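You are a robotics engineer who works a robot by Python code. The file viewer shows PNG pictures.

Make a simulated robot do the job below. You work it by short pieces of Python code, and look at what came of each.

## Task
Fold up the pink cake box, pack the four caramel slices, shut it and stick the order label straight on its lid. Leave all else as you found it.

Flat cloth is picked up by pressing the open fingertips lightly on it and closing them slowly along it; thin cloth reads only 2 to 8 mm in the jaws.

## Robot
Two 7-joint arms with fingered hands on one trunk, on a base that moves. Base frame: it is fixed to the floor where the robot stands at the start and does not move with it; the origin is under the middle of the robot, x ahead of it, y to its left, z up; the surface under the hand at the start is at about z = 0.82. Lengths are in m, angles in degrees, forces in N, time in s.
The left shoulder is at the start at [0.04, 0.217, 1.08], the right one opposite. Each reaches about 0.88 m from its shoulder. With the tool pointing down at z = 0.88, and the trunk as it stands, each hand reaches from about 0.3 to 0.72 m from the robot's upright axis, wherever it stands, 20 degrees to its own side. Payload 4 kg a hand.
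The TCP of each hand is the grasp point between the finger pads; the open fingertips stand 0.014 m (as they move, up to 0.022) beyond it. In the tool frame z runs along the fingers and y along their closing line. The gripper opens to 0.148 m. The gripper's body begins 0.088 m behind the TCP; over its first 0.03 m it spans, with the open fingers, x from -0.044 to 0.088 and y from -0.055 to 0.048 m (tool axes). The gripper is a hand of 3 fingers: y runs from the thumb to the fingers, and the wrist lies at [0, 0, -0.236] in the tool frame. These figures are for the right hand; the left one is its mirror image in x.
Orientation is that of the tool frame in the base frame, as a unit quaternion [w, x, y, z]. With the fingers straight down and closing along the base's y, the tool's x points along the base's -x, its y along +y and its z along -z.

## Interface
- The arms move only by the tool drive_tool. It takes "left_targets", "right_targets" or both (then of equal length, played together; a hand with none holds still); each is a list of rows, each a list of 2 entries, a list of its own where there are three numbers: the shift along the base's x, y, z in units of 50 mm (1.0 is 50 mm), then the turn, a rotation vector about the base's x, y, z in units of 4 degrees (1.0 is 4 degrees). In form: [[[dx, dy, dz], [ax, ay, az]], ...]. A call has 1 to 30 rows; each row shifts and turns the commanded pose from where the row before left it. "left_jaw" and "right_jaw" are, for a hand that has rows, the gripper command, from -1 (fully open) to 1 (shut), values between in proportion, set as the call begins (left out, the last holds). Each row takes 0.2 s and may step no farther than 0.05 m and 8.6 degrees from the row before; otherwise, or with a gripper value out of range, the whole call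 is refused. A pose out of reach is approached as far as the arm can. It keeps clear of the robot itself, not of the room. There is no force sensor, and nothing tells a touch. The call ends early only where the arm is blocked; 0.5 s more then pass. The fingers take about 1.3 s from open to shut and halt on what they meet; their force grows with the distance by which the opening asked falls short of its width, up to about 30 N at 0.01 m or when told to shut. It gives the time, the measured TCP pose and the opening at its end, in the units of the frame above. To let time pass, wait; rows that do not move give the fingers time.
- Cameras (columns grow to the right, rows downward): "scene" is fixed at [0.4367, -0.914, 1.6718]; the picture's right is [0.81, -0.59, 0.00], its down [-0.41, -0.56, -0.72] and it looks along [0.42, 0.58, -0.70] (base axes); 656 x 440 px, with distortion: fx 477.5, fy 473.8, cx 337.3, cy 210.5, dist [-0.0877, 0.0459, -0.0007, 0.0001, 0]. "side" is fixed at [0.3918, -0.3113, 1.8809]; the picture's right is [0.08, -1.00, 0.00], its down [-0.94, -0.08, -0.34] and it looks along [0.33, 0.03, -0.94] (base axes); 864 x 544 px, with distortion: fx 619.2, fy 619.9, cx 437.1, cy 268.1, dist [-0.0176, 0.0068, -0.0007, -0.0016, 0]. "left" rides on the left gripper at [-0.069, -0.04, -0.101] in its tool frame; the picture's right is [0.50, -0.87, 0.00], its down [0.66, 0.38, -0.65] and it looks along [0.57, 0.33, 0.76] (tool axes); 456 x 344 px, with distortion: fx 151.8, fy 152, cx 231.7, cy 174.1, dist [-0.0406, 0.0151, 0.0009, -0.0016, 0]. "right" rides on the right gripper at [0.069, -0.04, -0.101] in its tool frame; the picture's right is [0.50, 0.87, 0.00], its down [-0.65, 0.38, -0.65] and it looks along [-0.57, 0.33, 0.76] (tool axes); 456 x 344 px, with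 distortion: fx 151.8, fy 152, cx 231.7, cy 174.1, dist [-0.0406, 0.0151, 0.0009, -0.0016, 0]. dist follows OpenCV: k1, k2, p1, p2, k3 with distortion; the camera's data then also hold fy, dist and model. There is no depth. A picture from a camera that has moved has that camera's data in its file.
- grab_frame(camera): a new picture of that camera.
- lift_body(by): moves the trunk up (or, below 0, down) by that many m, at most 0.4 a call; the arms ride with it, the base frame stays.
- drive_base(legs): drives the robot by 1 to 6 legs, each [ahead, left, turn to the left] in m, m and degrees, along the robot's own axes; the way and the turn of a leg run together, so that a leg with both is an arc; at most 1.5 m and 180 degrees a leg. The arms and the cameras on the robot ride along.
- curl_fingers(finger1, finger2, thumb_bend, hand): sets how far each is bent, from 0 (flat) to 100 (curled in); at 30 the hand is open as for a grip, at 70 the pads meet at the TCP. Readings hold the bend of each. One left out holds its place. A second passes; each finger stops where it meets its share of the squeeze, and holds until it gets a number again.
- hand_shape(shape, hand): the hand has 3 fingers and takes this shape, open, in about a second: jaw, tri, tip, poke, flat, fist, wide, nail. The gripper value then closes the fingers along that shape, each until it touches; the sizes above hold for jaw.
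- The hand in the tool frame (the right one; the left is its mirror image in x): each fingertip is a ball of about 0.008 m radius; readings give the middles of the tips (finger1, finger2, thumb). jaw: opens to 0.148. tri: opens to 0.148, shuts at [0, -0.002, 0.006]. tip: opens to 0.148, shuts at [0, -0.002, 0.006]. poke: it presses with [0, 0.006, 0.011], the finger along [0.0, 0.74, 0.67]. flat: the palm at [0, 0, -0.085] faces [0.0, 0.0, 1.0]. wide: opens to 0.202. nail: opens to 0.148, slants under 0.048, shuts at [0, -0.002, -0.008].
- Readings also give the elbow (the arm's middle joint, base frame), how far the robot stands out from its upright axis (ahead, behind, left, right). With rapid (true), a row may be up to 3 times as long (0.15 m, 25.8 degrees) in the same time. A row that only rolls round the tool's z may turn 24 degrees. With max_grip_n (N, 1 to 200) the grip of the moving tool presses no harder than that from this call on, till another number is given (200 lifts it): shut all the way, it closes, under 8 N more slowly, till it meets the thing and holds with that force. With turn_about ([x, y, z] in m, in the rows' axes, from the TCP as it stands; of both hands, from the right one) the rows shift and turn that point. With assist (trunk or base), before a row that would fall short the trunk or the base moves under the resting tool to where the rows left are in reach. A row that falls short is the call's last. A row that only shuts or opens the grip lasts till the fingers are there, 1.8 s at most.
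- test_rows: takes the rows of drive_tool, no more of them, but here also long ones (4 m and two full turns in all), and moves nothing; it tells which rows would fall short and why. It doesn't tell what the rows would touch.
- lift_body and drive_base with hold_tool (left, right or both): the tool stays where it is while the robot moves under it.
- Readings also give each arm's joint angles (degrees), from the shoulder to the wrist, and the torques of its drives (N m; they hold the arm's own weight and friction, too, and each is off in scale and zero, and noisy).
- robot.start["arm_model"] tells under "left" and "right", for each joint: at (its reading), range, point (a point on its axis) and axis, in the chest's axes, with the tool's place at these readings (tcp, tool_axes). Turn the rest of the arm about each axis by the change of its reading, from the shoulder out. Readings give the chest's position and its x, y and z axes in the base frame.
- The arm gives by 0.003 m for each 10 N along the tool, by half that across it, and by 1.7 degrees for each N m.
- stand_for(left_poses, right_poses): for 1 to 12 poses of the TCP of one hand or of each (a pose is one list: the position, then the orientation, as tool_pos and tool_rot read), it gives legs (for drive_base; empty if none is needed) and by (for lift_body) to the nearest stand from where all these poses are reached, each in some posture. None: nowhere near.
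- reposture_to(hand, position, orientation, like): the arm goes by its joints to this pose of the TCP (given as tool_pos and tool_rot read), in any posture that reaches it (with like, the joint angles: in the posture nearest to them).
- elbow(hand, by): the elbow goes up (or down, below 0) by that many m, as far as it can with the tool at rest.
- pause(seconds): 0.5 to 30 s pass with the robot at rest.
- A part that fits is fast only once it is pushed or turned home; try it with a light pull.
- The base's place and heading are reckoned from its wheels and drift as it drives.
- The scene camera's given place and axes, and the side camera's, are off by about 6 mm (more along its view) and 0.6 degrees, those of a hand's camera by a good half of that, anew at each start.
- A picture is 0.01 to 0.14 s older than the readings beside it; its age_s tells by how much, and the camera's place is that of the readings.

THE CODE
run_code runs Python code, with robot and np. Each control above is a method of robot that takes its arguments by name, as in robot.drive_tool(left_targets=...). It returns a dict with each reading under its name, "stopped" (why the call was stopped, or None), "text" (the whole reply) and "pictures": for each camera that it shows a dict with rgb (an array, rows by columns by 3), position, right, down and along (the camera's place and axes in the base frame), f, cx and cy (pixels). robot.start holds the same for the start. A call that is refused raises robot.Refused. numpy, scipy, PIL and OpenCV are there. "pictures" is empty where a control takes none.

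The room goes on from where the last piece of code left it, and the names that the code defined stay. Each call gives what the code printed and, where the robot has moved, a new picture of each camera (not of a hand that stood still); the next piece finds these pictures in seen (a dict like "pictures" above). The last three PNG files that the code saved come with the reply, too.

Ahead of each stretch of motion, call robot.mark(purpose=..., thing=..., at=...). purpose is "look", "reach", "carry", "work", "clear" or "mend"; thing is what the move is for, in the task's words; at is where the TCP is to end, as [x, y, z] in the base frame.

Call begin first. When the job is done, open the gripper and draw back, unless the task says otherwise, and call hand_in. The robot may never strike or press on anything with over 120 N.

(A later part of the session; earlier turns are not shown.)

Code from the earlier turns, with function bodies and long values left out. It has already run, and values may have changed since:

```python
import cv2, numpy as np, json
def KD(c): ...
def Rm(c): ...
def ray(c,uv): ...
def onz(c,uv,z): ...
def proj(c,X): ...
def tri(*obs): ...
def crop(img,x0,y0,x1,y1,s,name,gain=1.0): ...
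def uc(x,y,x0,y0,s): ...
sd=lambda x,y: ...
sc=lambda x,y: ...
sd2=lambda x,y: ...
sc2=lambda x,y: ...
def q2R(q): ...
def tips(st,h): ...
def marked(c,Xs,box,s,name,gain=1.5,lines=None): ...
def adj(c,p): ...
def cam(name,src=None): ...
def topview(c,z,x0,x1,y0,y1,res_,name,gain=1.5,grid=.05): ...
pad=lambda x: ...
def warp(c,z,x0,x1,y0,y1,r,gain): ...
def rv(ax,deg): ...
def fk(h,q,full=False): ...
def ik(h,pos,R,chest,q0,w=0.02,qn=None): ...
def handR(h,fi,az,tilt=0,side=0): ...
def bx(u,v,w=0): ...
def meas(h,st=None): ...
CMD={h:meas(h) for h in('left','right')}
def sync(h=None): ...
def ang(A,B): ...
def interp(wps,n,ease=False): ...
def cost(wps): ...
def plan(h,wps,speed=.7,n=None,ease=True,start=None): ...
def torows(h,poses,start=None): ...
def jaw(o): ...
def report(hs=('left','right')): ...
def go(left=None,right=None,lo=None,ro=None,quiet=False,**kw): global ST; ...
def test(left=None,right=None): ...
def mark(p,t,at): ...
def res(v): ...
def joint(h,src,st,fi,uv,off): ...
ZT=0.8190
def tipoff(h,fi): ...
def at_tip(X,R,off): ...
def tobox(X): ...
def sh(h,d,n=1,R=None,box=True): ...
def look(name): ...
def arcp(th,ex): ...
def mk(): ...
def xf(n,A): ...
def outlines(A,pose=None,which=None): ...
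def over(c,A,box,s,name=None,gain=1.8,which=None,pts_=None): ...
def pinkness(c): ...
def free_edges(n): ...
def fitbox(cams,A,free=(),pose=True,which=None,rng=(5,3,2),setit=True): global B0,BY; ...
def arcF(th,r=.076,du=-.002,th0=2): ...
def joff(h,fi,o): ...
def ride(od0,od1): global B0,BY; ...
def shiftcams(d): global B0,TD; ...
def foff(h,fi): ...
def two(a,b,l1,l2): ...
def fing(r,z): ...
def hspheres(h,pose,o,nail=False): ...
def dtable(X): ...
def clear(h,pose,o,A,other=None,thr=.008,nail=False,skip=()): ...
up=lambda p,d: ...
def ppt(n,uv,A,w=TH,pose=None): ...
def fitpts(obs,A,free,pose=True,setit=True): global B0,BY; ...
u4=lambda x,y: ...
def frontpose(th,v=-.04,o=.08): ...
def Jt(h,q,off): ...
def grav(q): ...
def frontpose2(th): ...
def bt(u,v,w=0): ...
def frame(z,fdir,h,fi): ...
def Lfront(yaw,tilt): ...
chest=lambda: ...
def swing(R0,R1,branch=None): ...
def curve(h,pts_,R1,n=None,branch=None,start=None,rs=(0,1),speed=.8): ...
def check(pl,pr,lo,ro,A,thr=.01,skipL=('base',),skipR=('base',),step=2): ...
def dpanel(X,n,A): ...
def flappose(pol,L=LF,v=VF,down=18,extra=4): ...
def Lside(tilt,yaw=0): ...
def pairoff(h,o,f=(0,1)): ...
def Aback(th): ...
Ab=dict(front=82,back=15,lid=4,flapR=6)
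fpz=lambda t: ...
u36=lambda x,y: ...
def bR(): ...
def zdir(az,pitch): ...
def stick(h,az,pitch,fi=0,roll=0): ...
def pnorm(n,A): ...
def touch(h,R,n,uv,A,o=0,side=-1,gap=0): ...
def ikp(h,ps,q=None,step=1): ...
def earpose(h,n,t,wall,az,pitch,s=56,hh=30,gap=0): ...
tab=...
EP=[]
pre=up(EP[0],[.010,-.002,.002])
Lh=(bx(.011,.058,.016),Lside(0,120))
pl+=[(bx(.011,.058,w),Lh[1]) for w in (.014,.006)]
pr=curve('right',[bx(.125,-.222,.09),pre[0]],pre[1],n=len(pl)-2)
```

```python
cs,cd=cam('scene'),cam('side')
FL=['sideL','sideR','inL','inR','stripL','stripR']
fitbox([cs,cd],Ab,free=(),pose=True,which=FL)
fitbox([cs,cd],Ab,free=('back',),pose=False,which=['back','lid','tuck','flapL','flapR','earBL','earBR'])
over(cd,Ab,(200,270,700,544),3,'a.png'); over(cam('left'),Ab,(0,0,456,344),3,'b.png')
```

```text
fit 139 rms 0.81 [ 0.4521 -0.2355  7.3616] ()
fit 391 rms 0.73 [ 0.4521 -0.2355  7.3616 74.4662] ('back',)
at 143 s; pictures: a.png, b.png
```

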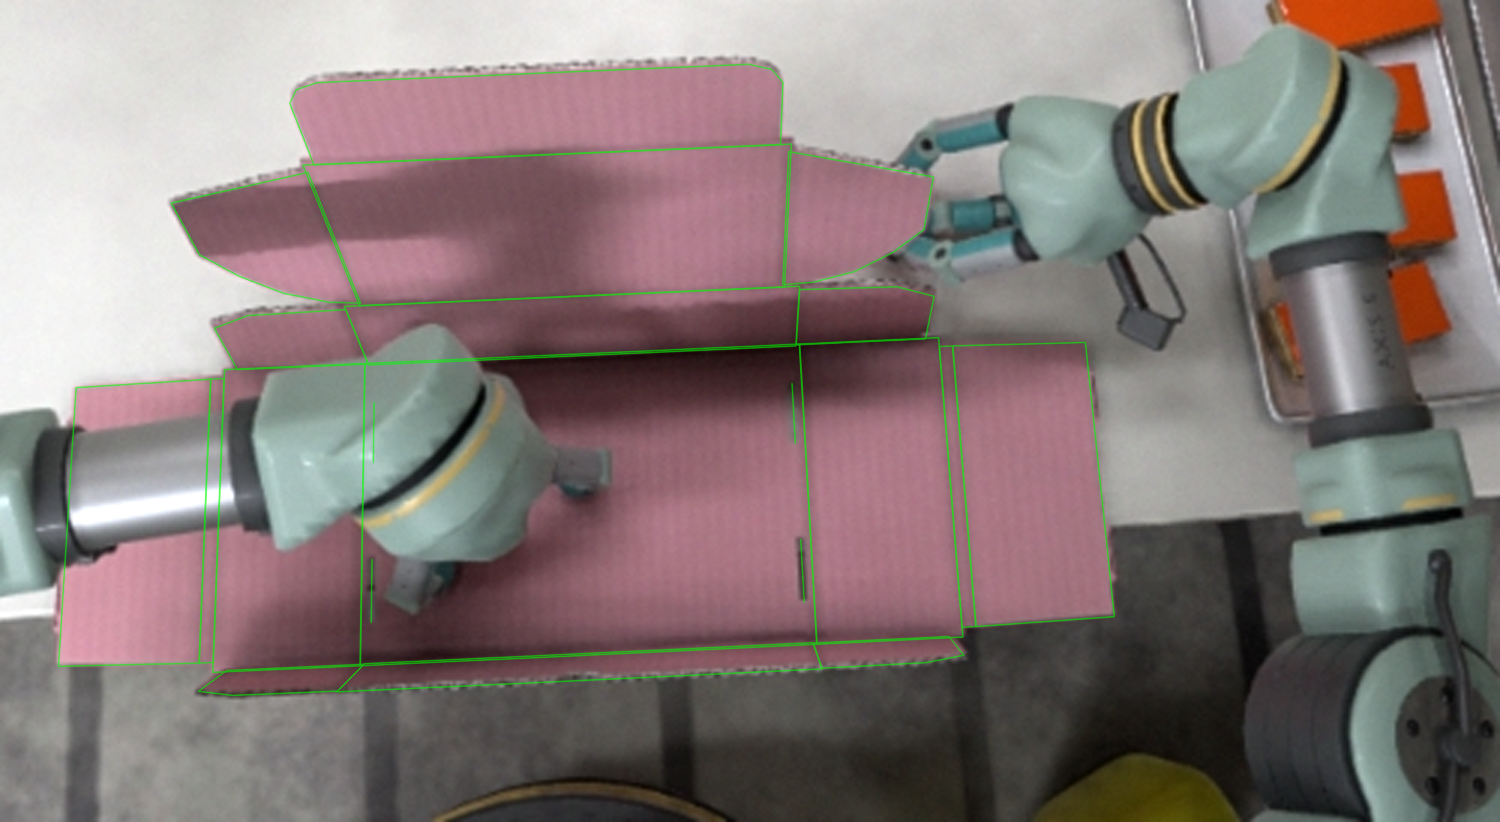

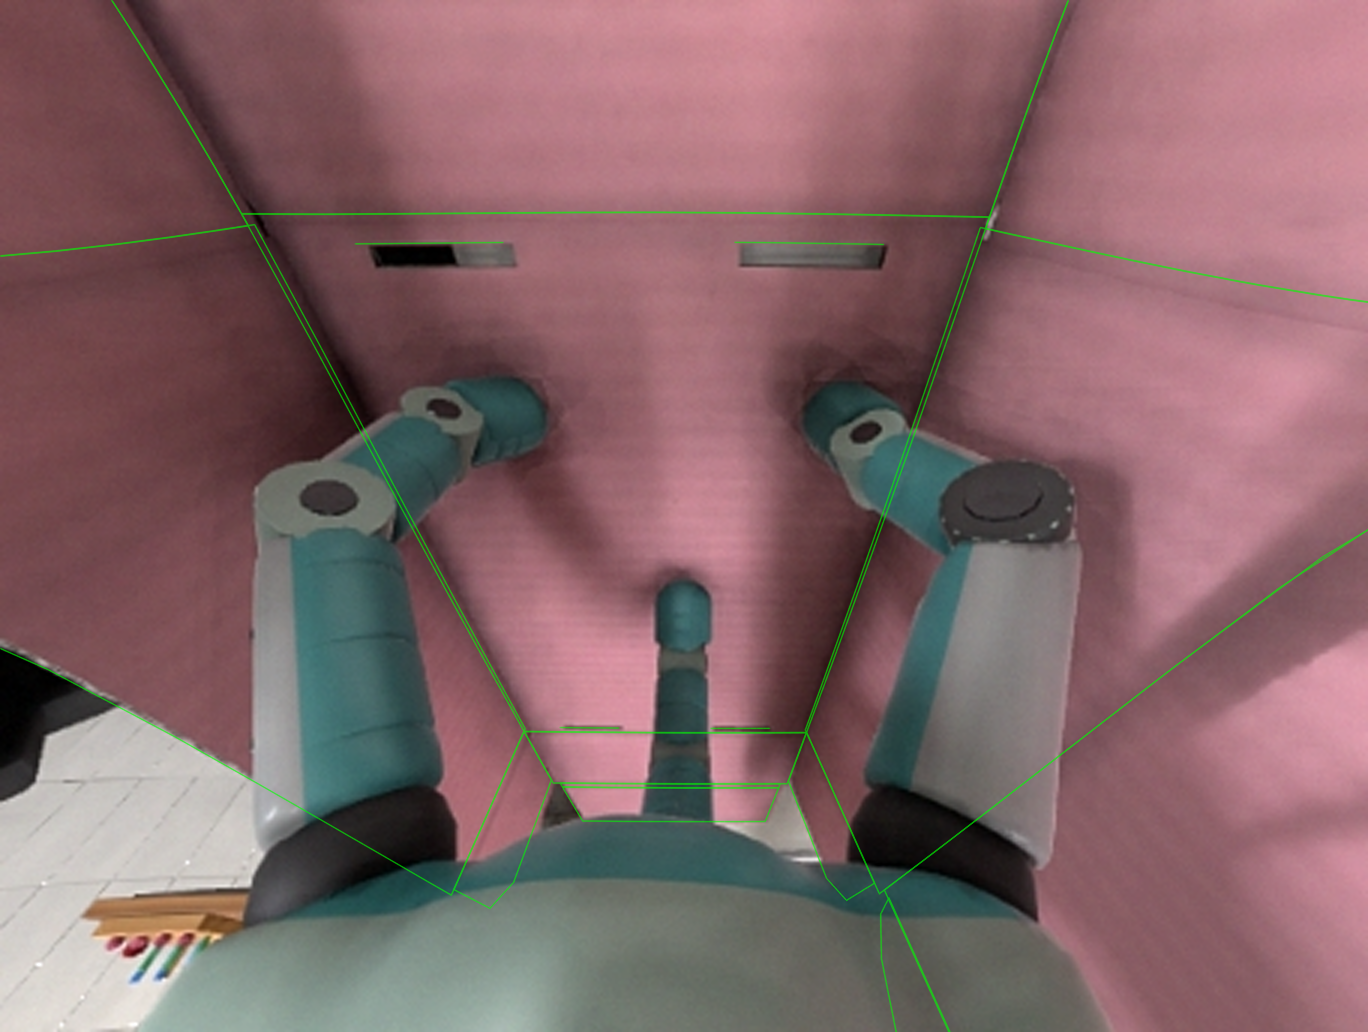

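```python
EP=[earpose('right','earBR',t,wl,az,pi,s,hh)[0] for t,wl,az,pi,s,hh in tab]
EP[0]=up(EP[0],[0,0,.006])
ps=plan('right',EP[1:],speed=.42); print(len(ps))
mark('work','pink cake box back right ear',ps[-1][0])
go(None,ps)
cs,cd,cl=look('scene'),look('side'),look('left')
A=dict(Ab,back=67,earBR=148)
over(cd,A,(200,270,700,544),3,'a.png'); over(cl,A,(130,200,330,344),5,'b.png');over(look('right'),A,(0,0,456,344),3,'c.png')
```

```text
14
right pos [ 0.5135 -0.3144  0.8642] err [-0.6  0.4  2.1] ang 0.4 open 0.0 bend [70.0, 70.0, 70.0] q [65.3, 47.6, -60.9, 111.4, -120.7, 79.9, 150.3] 
   tips [[0.0058, 0.0046, 0.0061], [-0.006, 0.0041, 0.0059], [0.0001, -0.0057, 0.0061]] tq [12.23, 2.15, 4.17, 1.95, 0.21, -0.32, 0.05]
at 146 s; pictures: scene, right, side, a.png, b.png, c.png
```

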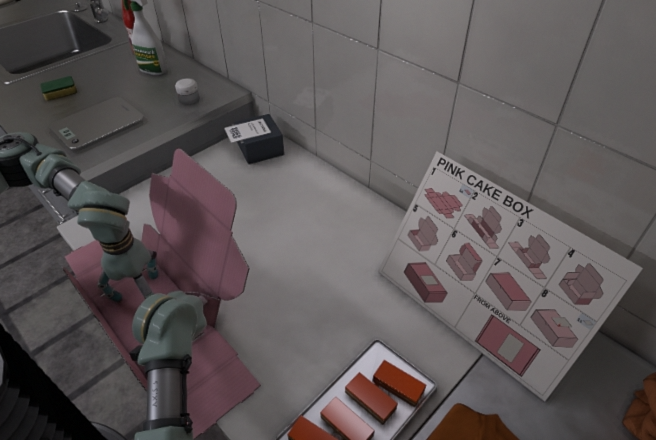

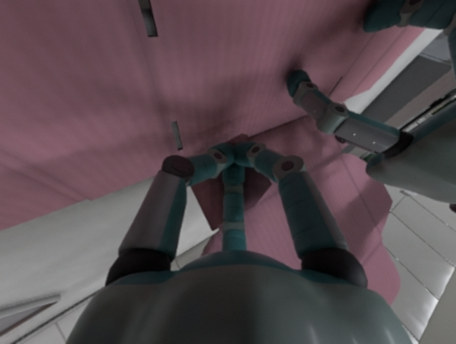

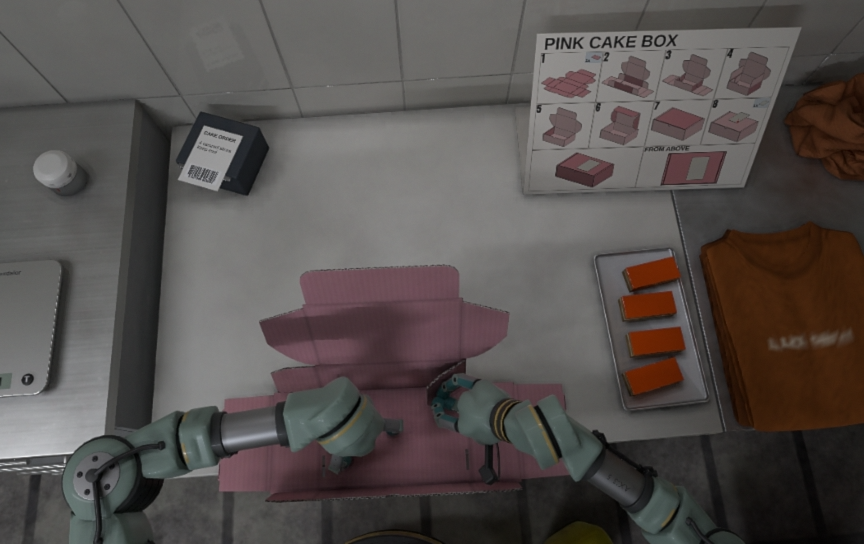

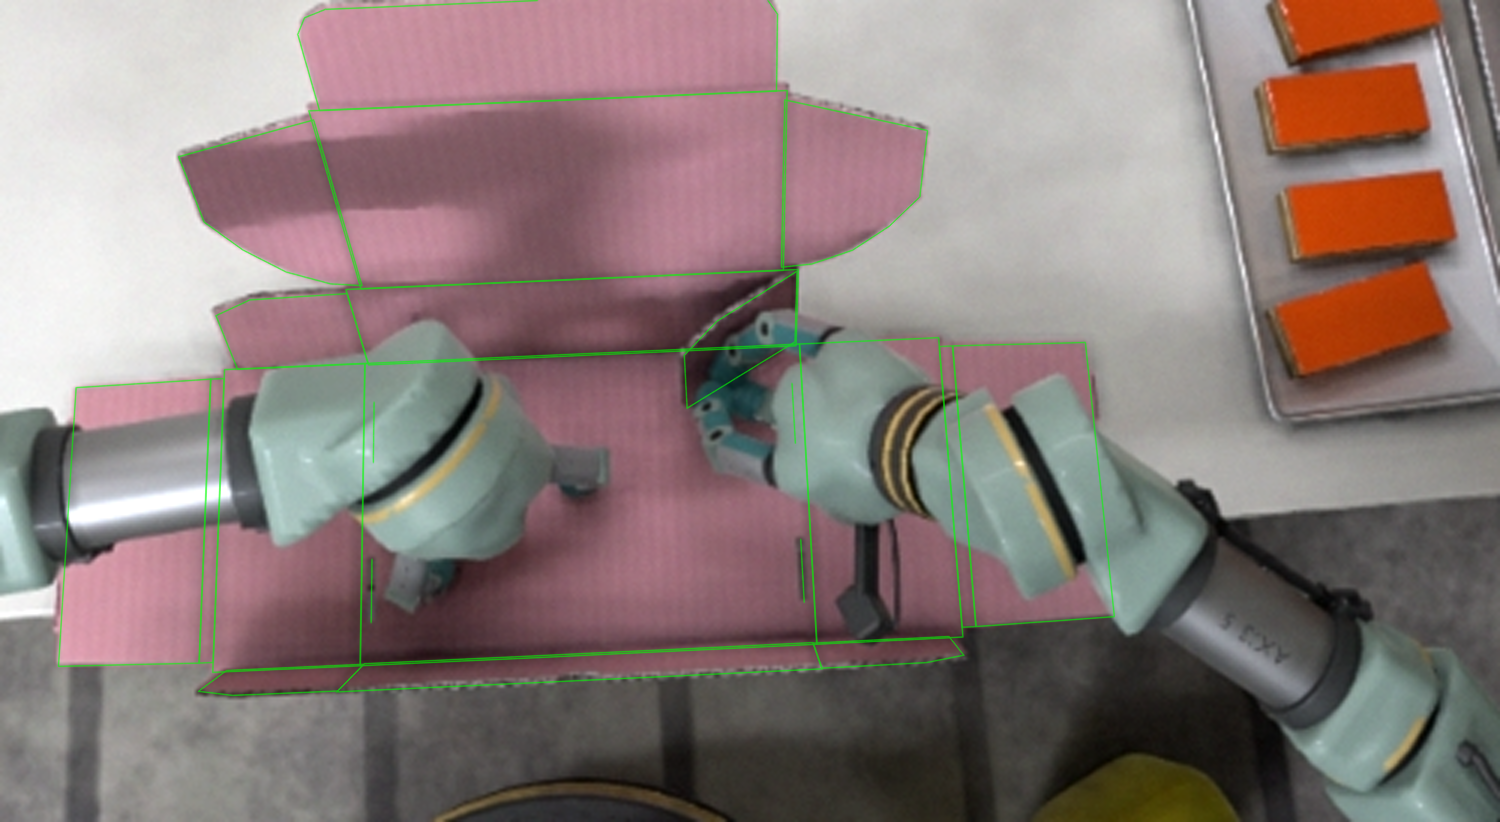

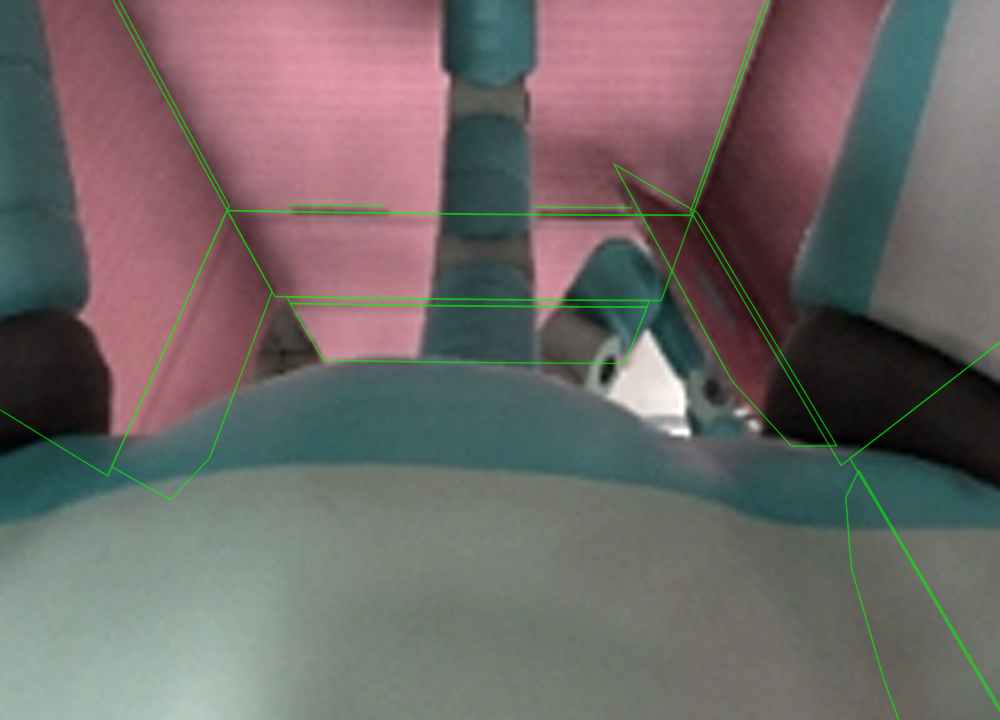

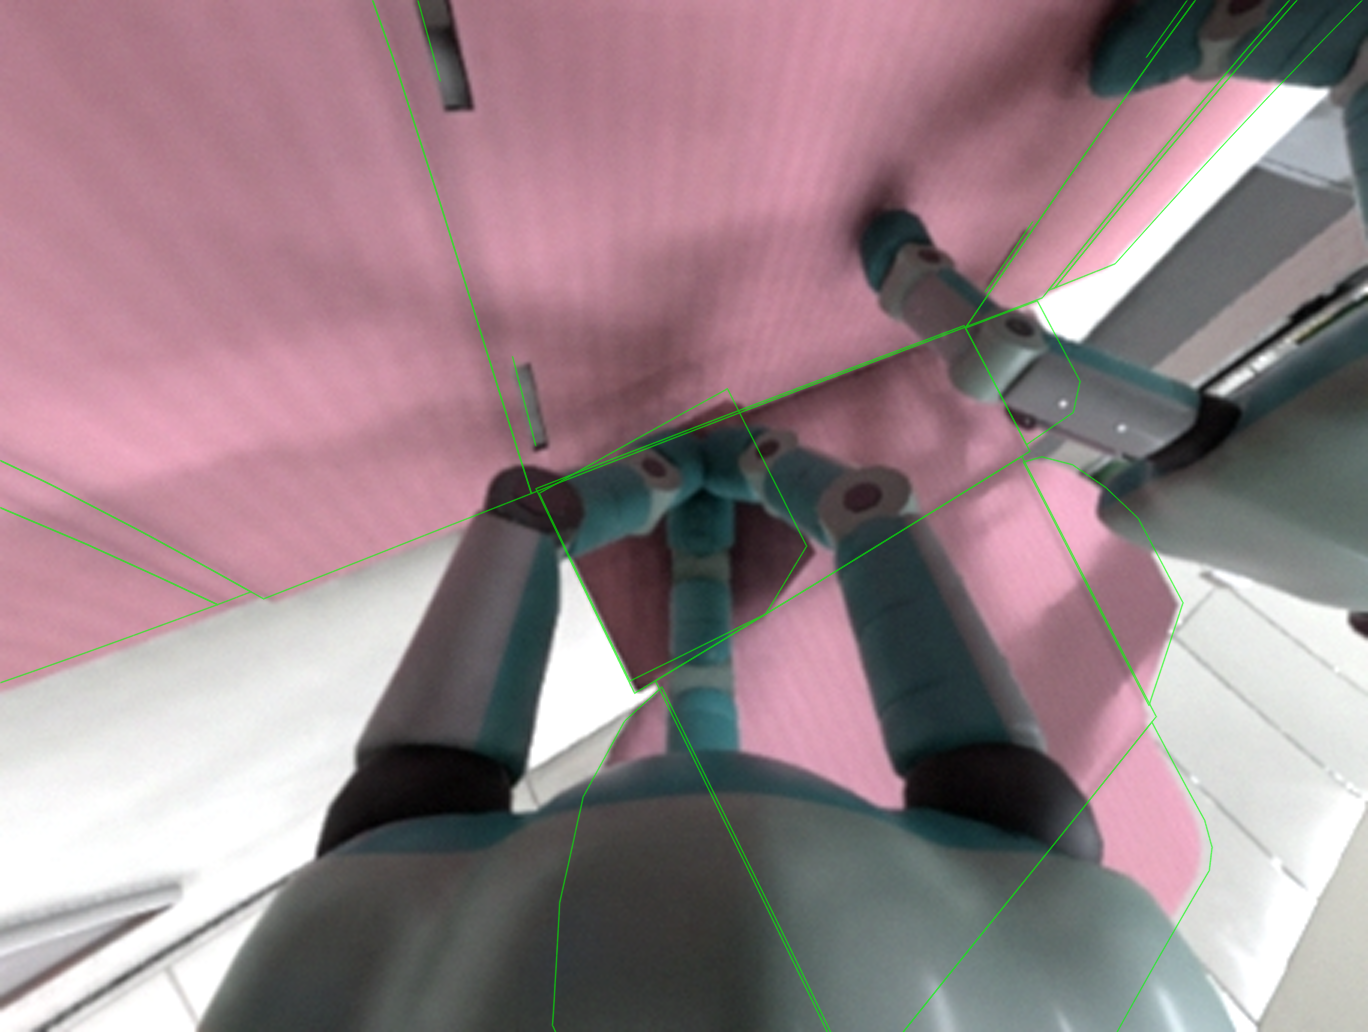

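```python
e160,A=earpose('right','earBR',163,65,62,52,52,25); print(tobox(e160[0]),clear('right',e160,0,A))
go(None,plan('right',[e160],n=2),quiet=True); ST=robot.pause(seconds=5)
tabF=[(0,81,92,42,58,33),(10,88,92,42,58,33),(30,90,92,42,57,32),(50,89,94,44,56,31),(70,87,96,47,55,30),(90,83,98,52,54,28),(110,79,102,56,52,26),(130,76,108,60,52,25),(148,74,114,62,52,24),(163,73,116,62,52,25)]
Ab['earBR']=80
FP=[]
for t,wl,az,pi,s,hh in tabF:
    ps,A=earpose('right','earFR',t,wl,az,pi,s,hh); FP.append(ps)
    print(t,tobox(ps[0]).round(3),clear('right',ps,0,A,(Lh,.08),thr=.012))
print(ikp('right',FP))
```

```text
[ 0.06125191 -0.07818912  0.04114621] earBR:f1m 0,f1d 1
0 [-0.127 -0.182  0.031] earFR:f1p 3,f1m -0
10 [-0.104 -0.187  0.037] earFR:f1p 10,f1m -0,f1d 8
30 [-0.075 -0.187  0.037] earFR:f1m -0,f1d 4
50 [-0.052 -0.178  0.037] earFR:f1m 0,f1d 3
70 [-0.036 -0.16   0.038] earFR:f0d 9,f1m 0,f1d 1
90 [-0.029 -0.137  0.04 ] earFR:f0m 6,f0d 2,f1m 1,f1d 0,f2d 10
110 [-0.032 -0.118  0.042] earFR:f0p 12,f0m 0,f0d 0,f1m 6,f1d 2,f2d 10
130 [-0.036 -0.103  0.043] earFR:f0p 10,f0m -0,f0d 1,f1d 8
148 [-0.043 -0.089  0.042] earFR:f0p 8,f0m -0,f0d 2,f1d 12
163 [-0.051 -0.079  0.041] front:f0m 12 | earFR:f0p 7,f0m 0,f0d 3
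[(array([ 46.,  75., -53., 120., -81.,  75.,  95.]), np.float64(0.0)), (array([ 49.,  73., -53., 115., -82.,  79.,  93.]), np.float64(0.0)), (array([ 52.,  68., -54., 109., -84.,  83.,  91.]), np.float64(0.0)), (array([ 56.,  63., -56., 105., -89.,  88.,  91.]), np.float64(0.0)), (array([ 60.,  58., -58., 103., -93.,  92.,  92.]), np.float64(0.0)), (array([ 65.,  54., -61., 104., -99.,  94.,  96.]), np.float64(0.0)), (array([  69.,   51.,  -64.,  106., -103.,   98.,   97.]), np.float64(0.0)), (array([  72.,   47.,  -68.,  106., -106.,  101.,   95.]), np.float64(0.0)), (array([  75.,   44.,  -70.,  106., -107.,  104.,   92.]), np.float64(0.0)), (array([  74.,   43.,  -71.,  108., -107.,  104.,   92.]), np.float64(0.0))]
at 153 s; pictures: scene, right, side
```

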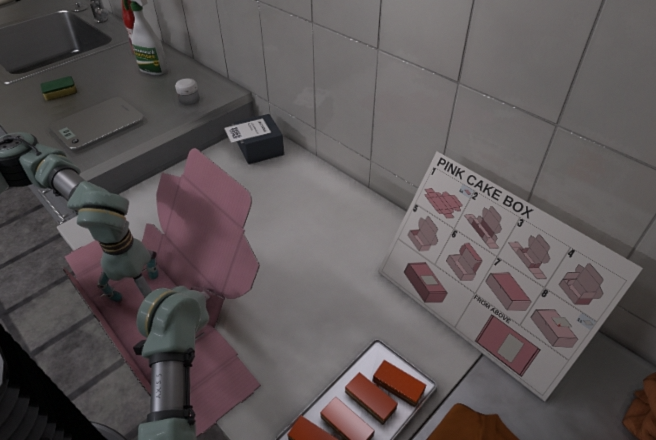

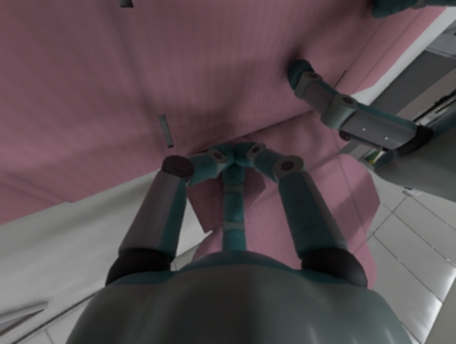

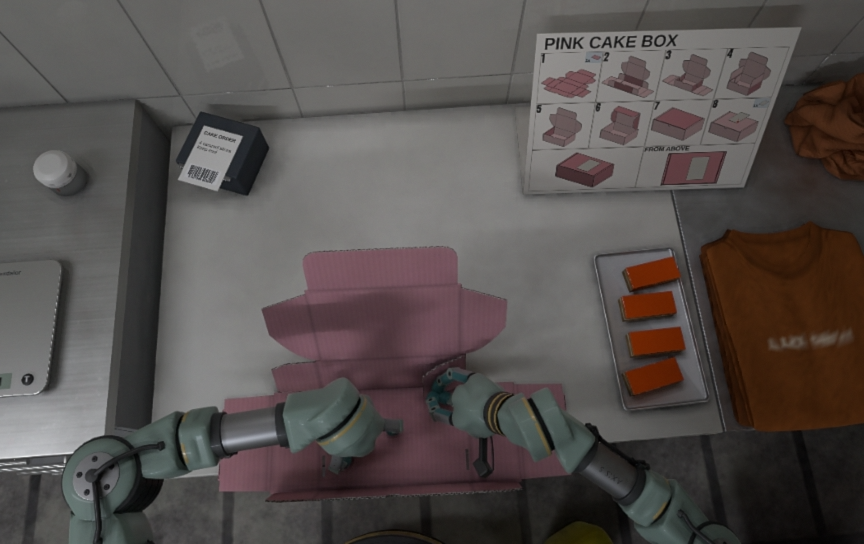

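```python
preF=up(FP[0],[-.008,-.002,.002])
pr=curve('right',[bx(.036,-.112,.046),bx(.028,-.155,.048),bx(-.02,-.208,.052),bx(-.09,-.228,.046),bx(-.132,-.212,.038),preF[0]],preF[1],speed=.62,rs=(.05,.8))
print(len(pr)); check(None,pr,.08,0,lambda i:dict(Ab,earBR=[163,150,135,120,105,95,85,80][min(i,7)],back=70),thr=.008,step=1,skipL=('base','back'))
mark('reach','pink cake box front right ear',preF[0])
go(None,pr)
cs,cd,cl=look('scene'),look('side'),look('left')
fitbox([cs,cd],Ab,free=(),pose=True,which=FL)
fitbox([cs,cd],Ab,free=('back',),pose=False,which=['back','lid','tuck','flapL','flapR','earBL'],rng=(8,5,3,2))
over(cd,Ab,(200,270,700,544),3,'a.png'); over(cl,Ab,(130,200,330,344),5,'b.png')
```

```text
15
0 L[ table:f0d -8,f1d -8,f2d -8 ] R[ earBR:f1m 7 ]
1 L[ table:f0d -8,f1d -8,f2d -8 ] R[  ]
right pos [ 0.3414 -0.4348  0.8528] err [-0.7  0.9  0.9] ang 0.4 open 0.0 bend [70.0, 70.0, 70.0] q [45.3, 78.0, -53.3, 122.5, -79.2, 72.6, 95.7] 
   tips [[0.0058, 0.0046, 0.0061], [-0.006, 0.0041, 0.0059], [0.0001, -0.0057, 0.0061]] tq [7.2, 6.98, 4.13, 1.9, 0.5, -0.12, 0.11]
fit 206 rms 0.71 [ 0.4524 -0.2353  7.4175] ()
fit 84 rms 1.14 [ 0.4524 -0.2353  7.4175 73.7466] ('back',)
at 156 s; pictures: scene, right, side, a.png, b.png
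```

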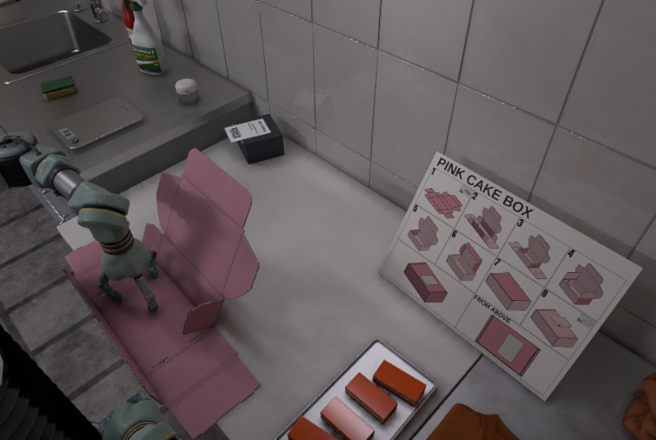

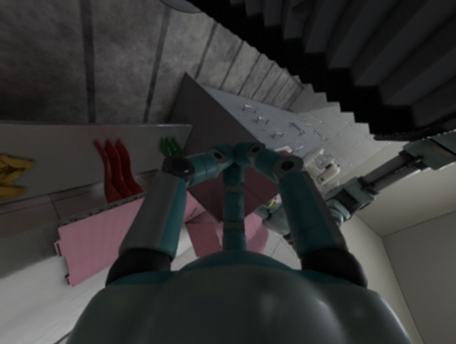

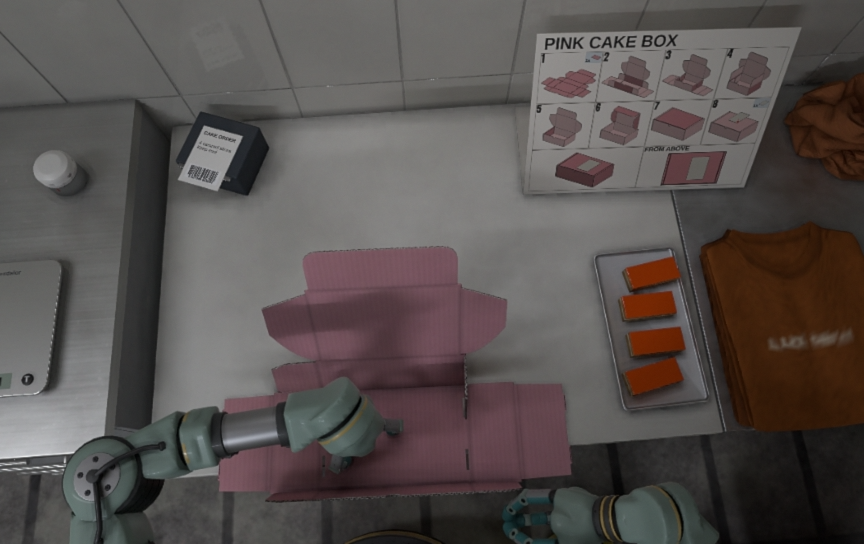

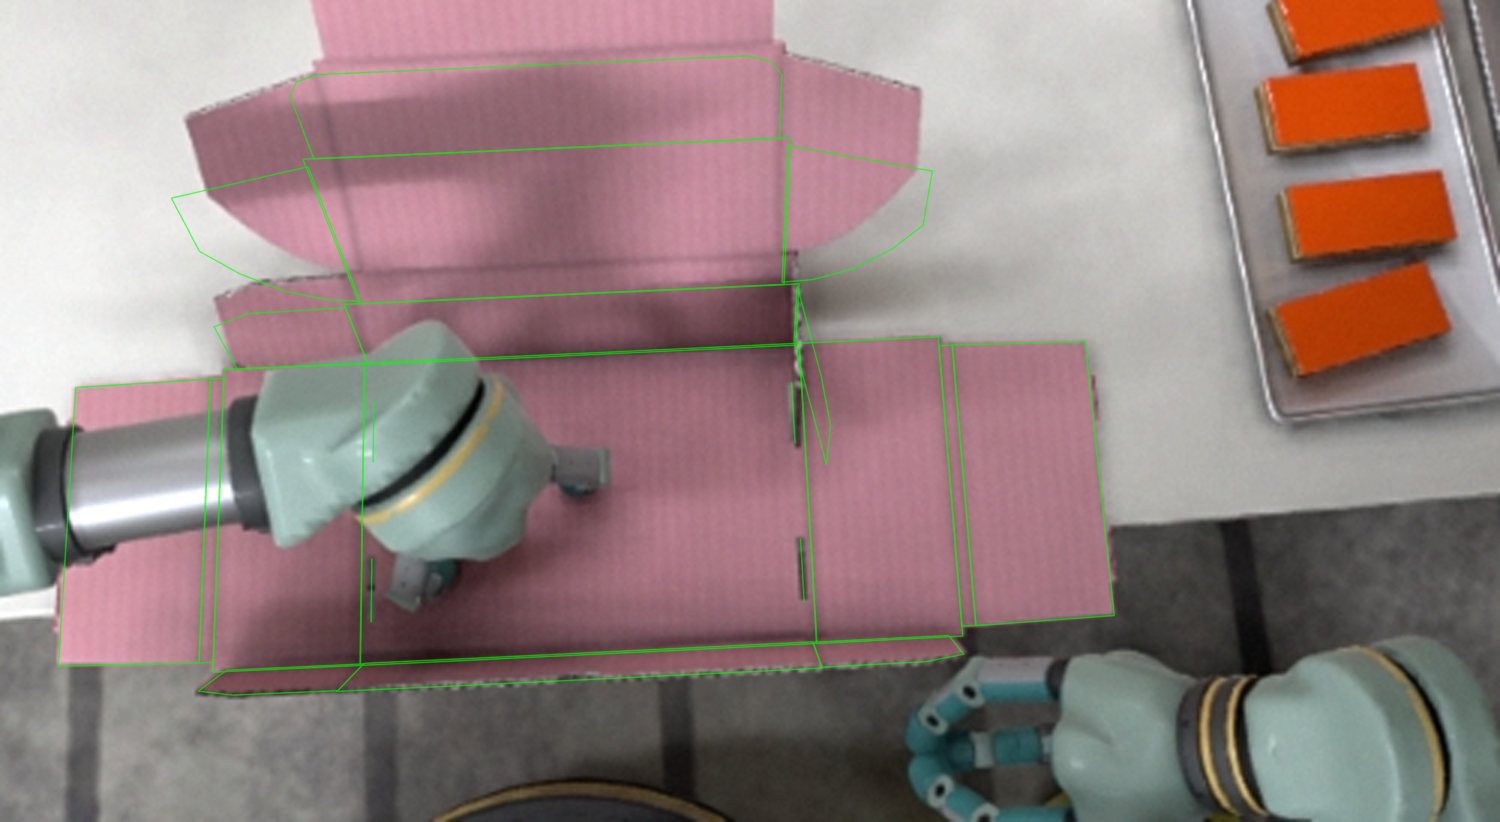

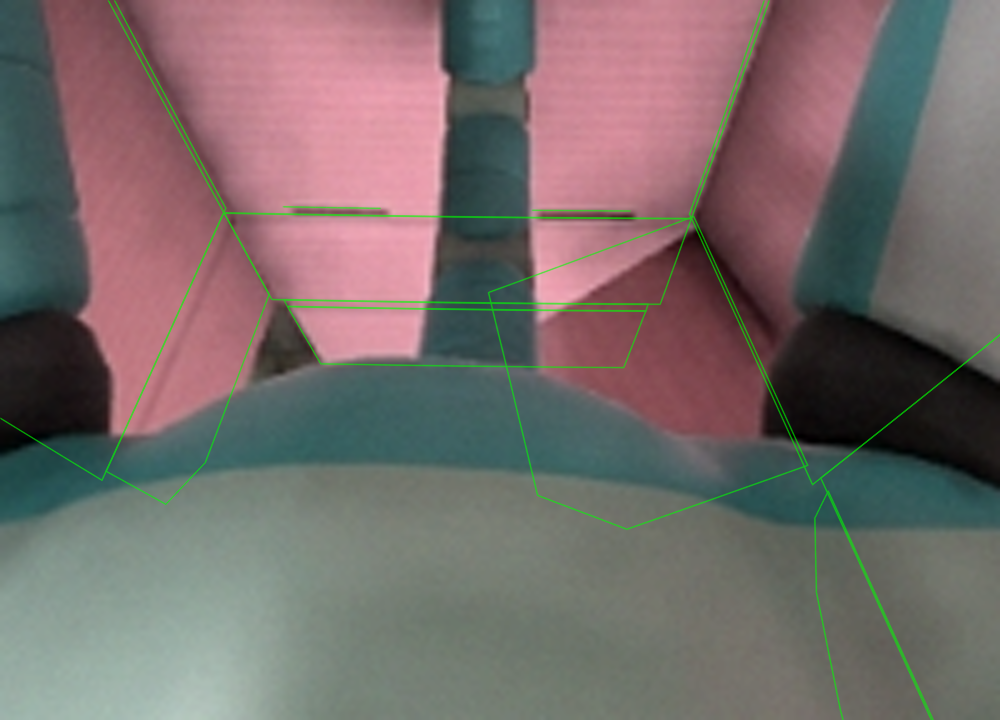

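```python
Ab.update(back=58,earBR=91)
fitbox([cs,cd],Ab,free=('back','lid'),pose=False,which=['back','lid','tuck','flapL','flapR','earBL'],rng=(8,5,3,2))
def contact(h,pose,n,A,o=0):
    S,r,l=hspheres(h,pose,o); d=dpanel(S,n,A)-r; i=d.argmin(); R,t=xf(n,A); return l[i],(((tobox(S[i])-t)@R)[:2]*1000).round(0)
def earpose(h,n,t,wall,az,pitch,s=56,hh=30,gap=0,roll=0):
    A=dict(Ab); A[n]=t; A['back' if n[3]=='B' else 'front']=wall
    su=1 if n[3]=='B' else -1; sv=1 if n[4]=='L' else -1
    R=stick(h,az,pitch,2,roll); return touch(h,R,n,(su*(80+hh),sv*(120+s)),A,gap=gap),A
for roll in (-30,0,30):
  print('roll',roll)
  tabF=[(0,81,92,42,58,33),(10,88,92,42,58,30),(30,92,92,42,57,28),(50,90,94,42,56,26),(70,89,96,42,56,24),(90,86,100,42,56,21),(110,82,106,44,56,18),(130,80,112,46,56,17),(148,79,116,48,56,17)]
  for t,wl,az,pi,s,hh in tabF[3:]:
    ps,A=earpose('right','earFR',t,wl,az,pi,s,hh,roll=roll)
    print(t,tobox(ps[0]).round(3),contact('right',ps,'earFR',A),clear('right',ps,0,A,(Lh,.08),thr=.008,skip=('earFR',)))
```

```text
fit 410 rms 0.67 [ 0.4524 -0.2353  7.4175 61.5178 -1.8913] ('back', 'lid')
roll -30
50 [-0.05  -0.176  0.031] ('f1m', array([-132., -182.])) 
70 [-0.034 -0.161  0.03 ] ('f1m', array([-129., -186.])) 
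90 [-0.025 -0.14   0.03 ] ('f1m', array([-126., -189.])) 
110 [-0.025 -0.118  0.031] ('f1d', array([-103., -181.])) 
130 [-0.031 -0.097  0.031] ('f1d', array([-101., -182.])) 
148 [-0.041 -0.083  0.03 ] ('f0d', array([ -98., -169.])) earBR:f2p 8
roll 0
50 [-0.051 -0.178  0.031] ('f1m', array([-125., -193.])) sideR:f2m 8 | stripR:f2m 8
70 [-0.033 -0.159  0.03 ] ('f1m', array([-122., -197.])) sideR:f2m 7
90 [-0.025 -0.137  0.03 ] ('f1d', array([-104., -183.])) sideR:f2m 7
110 [-0.025 -0.117  0.031] ('f0d', array([-102., -170.])) 
130 [-0.03  -0.098  0.031] ('f0d', array([-101., -171.])) 
148 [-0.038 -0.085  0.03 ] ('f0m', array([-119., -160.])) 
roll 30
50 [-0.048 -0.173  0.031] ('f1d', array([-113., -195.])) 
70 [-0.032 -0.156  0.03 ] ('f1d', array([-104., -183.])) 
90 [-0.025 -0.137  0.03 ] ('f0d', array([-106., -172.])) 
110 [-0.024 -0.118  0.031] ('f0d', array([-104., -173.])) earBR:f1p 7,f1m 3
130 [-0.029 -0.1    0.031] ('f0m', array([-124., -169.])) earBR:f1p 2,f1m 8
148 [-0.038 -0.085  0.03 ] ('f0m', array([-124., -171.]))
at 156 s; pictures: none, as the robot has not moved
```

```python
tabF=[(10,88,92,42,58,31,0),(30,91,92,42,57,28,0),(50,90,94,42,56,26,0),(70,89,96,42,56,24,0),(90,86,100,42,56,21,-4),(110,83,106,44,56,18,-12),(130,81,111,46,56,16,-20),(150,79,114,49,56,16,-24)]
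FP=[]
for t,wl,az,pi,s,hh,ro in tabF:
    ps,A=earpose('right','earFR',t,wl,az,pi,s,hh,roll=ro); FP.append(ps)
    print(t,tobox(ps[0]).round(3),contact('right',ps,'earFR',A),clear('right',ps,0,A,(Lh,.08),thr=.008,skip=('earFR',)))
ps=plan('right',FP,speed=.42); print(len(ps))
mark('work','pink cake box front right ear',ps[-1][0])
go(None,ps); ST=robot.pause(seconds=3)
cs,cd,cl=look('scene'),look('side'),look('left')
A=dict(Ab,front=79,earFR=150)
over(cd,A,(200,270,700,544),3,'a.png'); over(cl,A,(130,200,330,344),5,'b.png')
```

```text
10 [-0.105 -0.188  0.035] ('f1m', array([-141., -194.])) 
30 [-0.074 -0.187  0.033] ('f1m', array([-127., -189.])) 
50 [-0.051 -0.178  0.031] ('f1m', array([-125., -193.])) sideR:f2m 8 | stripR:f2m 8
70 [-0.033 -0.159  0.03 ] ('f1m', array([-122., -197.])) sideR:f2m 7
90 [-0.025 -0.138  0.03 ] ('f1d', array([-104., -182.])) sideR:f2m 7
110 [-0.025 -0.117  0.03 ] ('f1d', array([-101., -183.])) sideR:f2m 8
130 [-0.031 -0.098  0.029] ('f0d', array([ -98., -169.])) 
150 [-0.041 -0.083  0.029] ('f0m', array([-112., -153.])) 
17
right pos [ 0.4232 -0.3207  0.8504] err [0.5 2.1 2.3] ang 0.2 open 0.0 bend [70.0, 70.0, 70.0] q [67.8, 45.5, -66.5, 100.5, -96.8, 98.5, 60.1] 
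   tips [[0.0058, 0.0046, 0.0061], [-0.006, 0.0041, 0.0059], [0.0001, -0.0057, 0.0061]] tq [12.8, 1.35, 3.9, 2.01, 0.62, 0.16, 0.03]
at 163 s; pictures: scene, right, side, a.png, b.png
```

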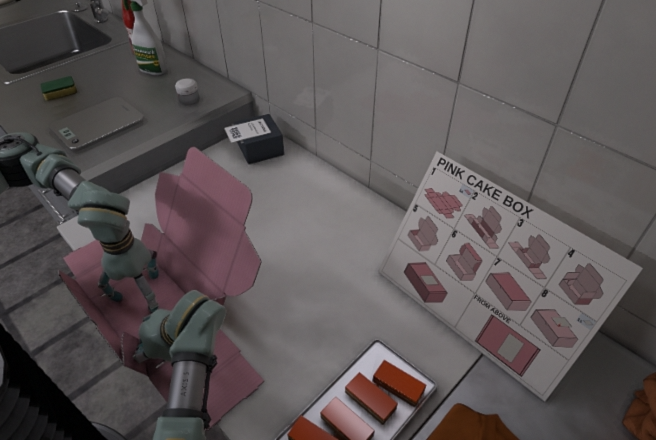

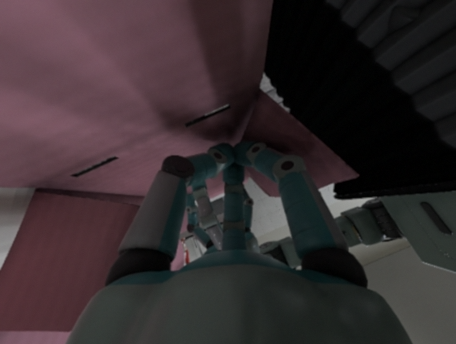

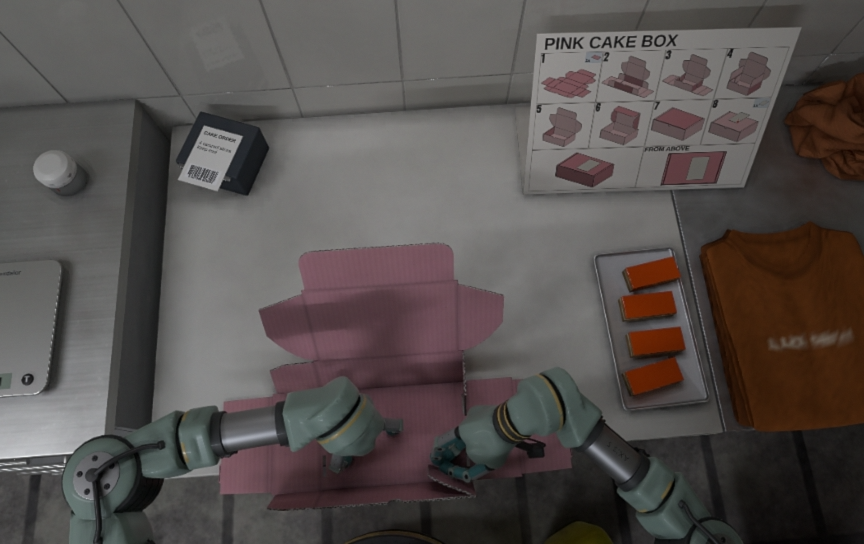

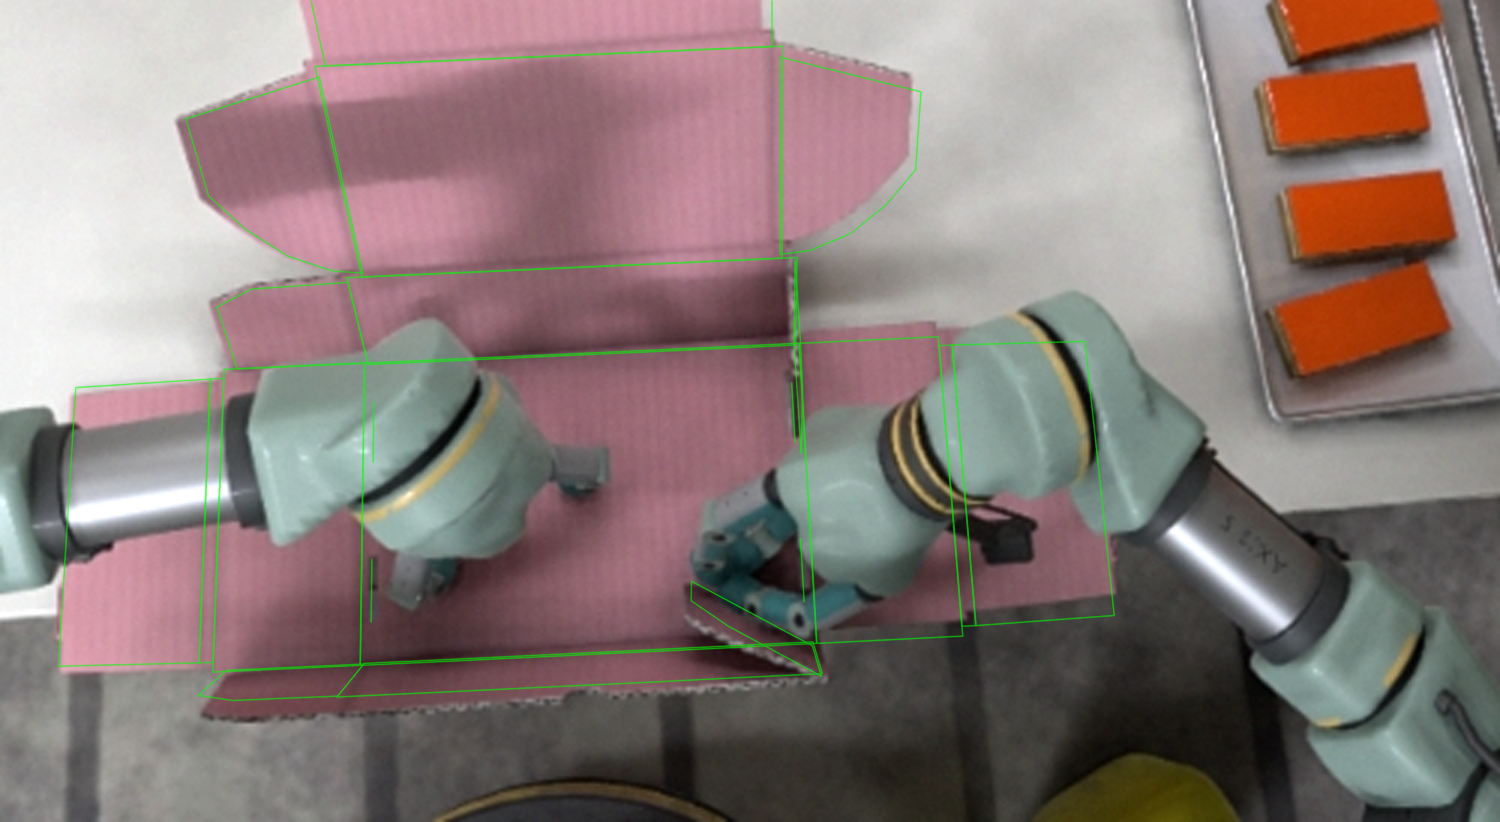

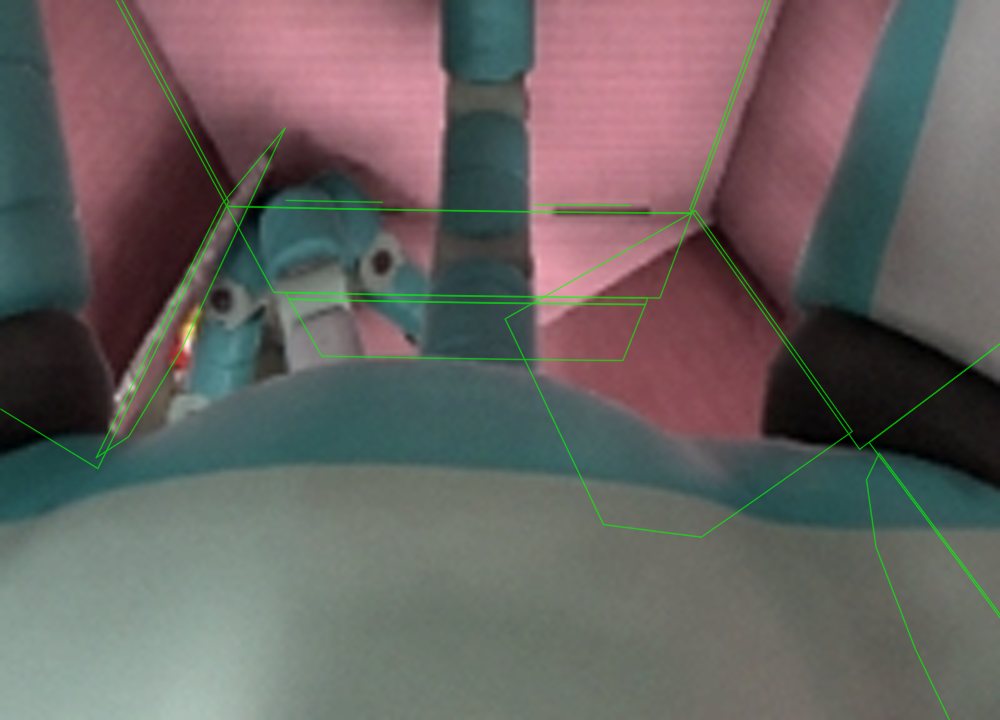

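```python
Ab.update(front=72,earFR=146)
B0=np.array([.4535,-.2355,ZT]);BY=8.7
fitbox([cs,cd],Ab,free=(),pose=True,which=FL,rng=(6,4,2))
fitbox([cs,cd],Ab,free=('back','lid'),pose=False,which=['back','lid','tuck','flapL','flapR','earBL'],rng=(5,3,2))
def lidpush(b,az,pitch=25,gap=0):
    A=dict(Ab,back=b,lid=0,flapR=3,earFR=82); return touch('right',stick('right',az,pitch,2),'flapR',(245,-160),A,gap=gap),A
for az in (75,85,95):
  for b in (60,75,90):
    ps,A=lidpush(b,az); print(az,b,tobox(ps[0]).round(3),contact('right',ps,'flapR',A),clear('right',ps,0,A,(Lh,.08),thr=.01,skip=('flapR',)),ikp('right',[ps]*2)[-1])
over(cd,Ab,(200,230,700,544),3,'a.png')
```

```text
fit 192 rms 0.57 [ 0.4554 -0.2341  8.9021] ()
fit 414 rms 0.69 [ 0.4554 -0.2341  8.9021 61.3918 -1.7076] ('back', 'lid')
75 60 [ 0.21  -0.168  0.118] ('f0p', array([ 256., -187.]))  (array([ 80.,  26., -59.,  24., -86., 103.,  62.]), np.float64(0.0001))
75 75 [ 0.172 -0.168  0.149] ('f0p', array([ 269., -187.]))  (array([ 75.,  37., -54.,  53., -84.,  94.,  82.]), np.float64(0.0))
75 90 [ 0.123 -0.168  0.168] ('f0p', array([ 281., -186.]))  (array([ 70.,  46., -50.,  71., -82.,  88.,  94.]), np.float64(0.0))
85 60 [ 0.202 -0.168  0.123] ('f0m', array([ 256., -187.]))  (array([ 85.,  25., -78.,  18., -71., 111.,  50.]), np.float64(0.0206))
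85 75 [ 0.162 -0.168  0.152] ('f0m', array([ 267., -186.]))  (array([ 81.,  31., -62.,  35., -85., 112.,  60.]), np.float64(0.0001))
85 90 [ 0.114 -0.167  0.168] ('f0m', array([ 276., -186.]))  (array([ 75.,  42., -56.,  60., -82., 103.,  77.]), np.float64(0.0))
95 60 [ 0.197 -0.168  0.127] ('f0m', array([ 256., -185.]))  (array([ 88.,  24., -84.,  18., -69., 117.,  43.]), np.float64(0.0475))
95 75 [ 0.157 -0.167  0.154] ('f0m', array([ 264., -185.]))  (array([ 89.,  25., -85.,  18., -75., 127.,  38.]), np.float64(0.016))
95 90 [ 0.11  -0.167  0.168] ('f0m', array([ 271., -184.]))  (array([ 82.,  36., -64.,  45., -84., 120.,  57.]), np.float64(0.0001))
at 163 s; pictures: a.png
```

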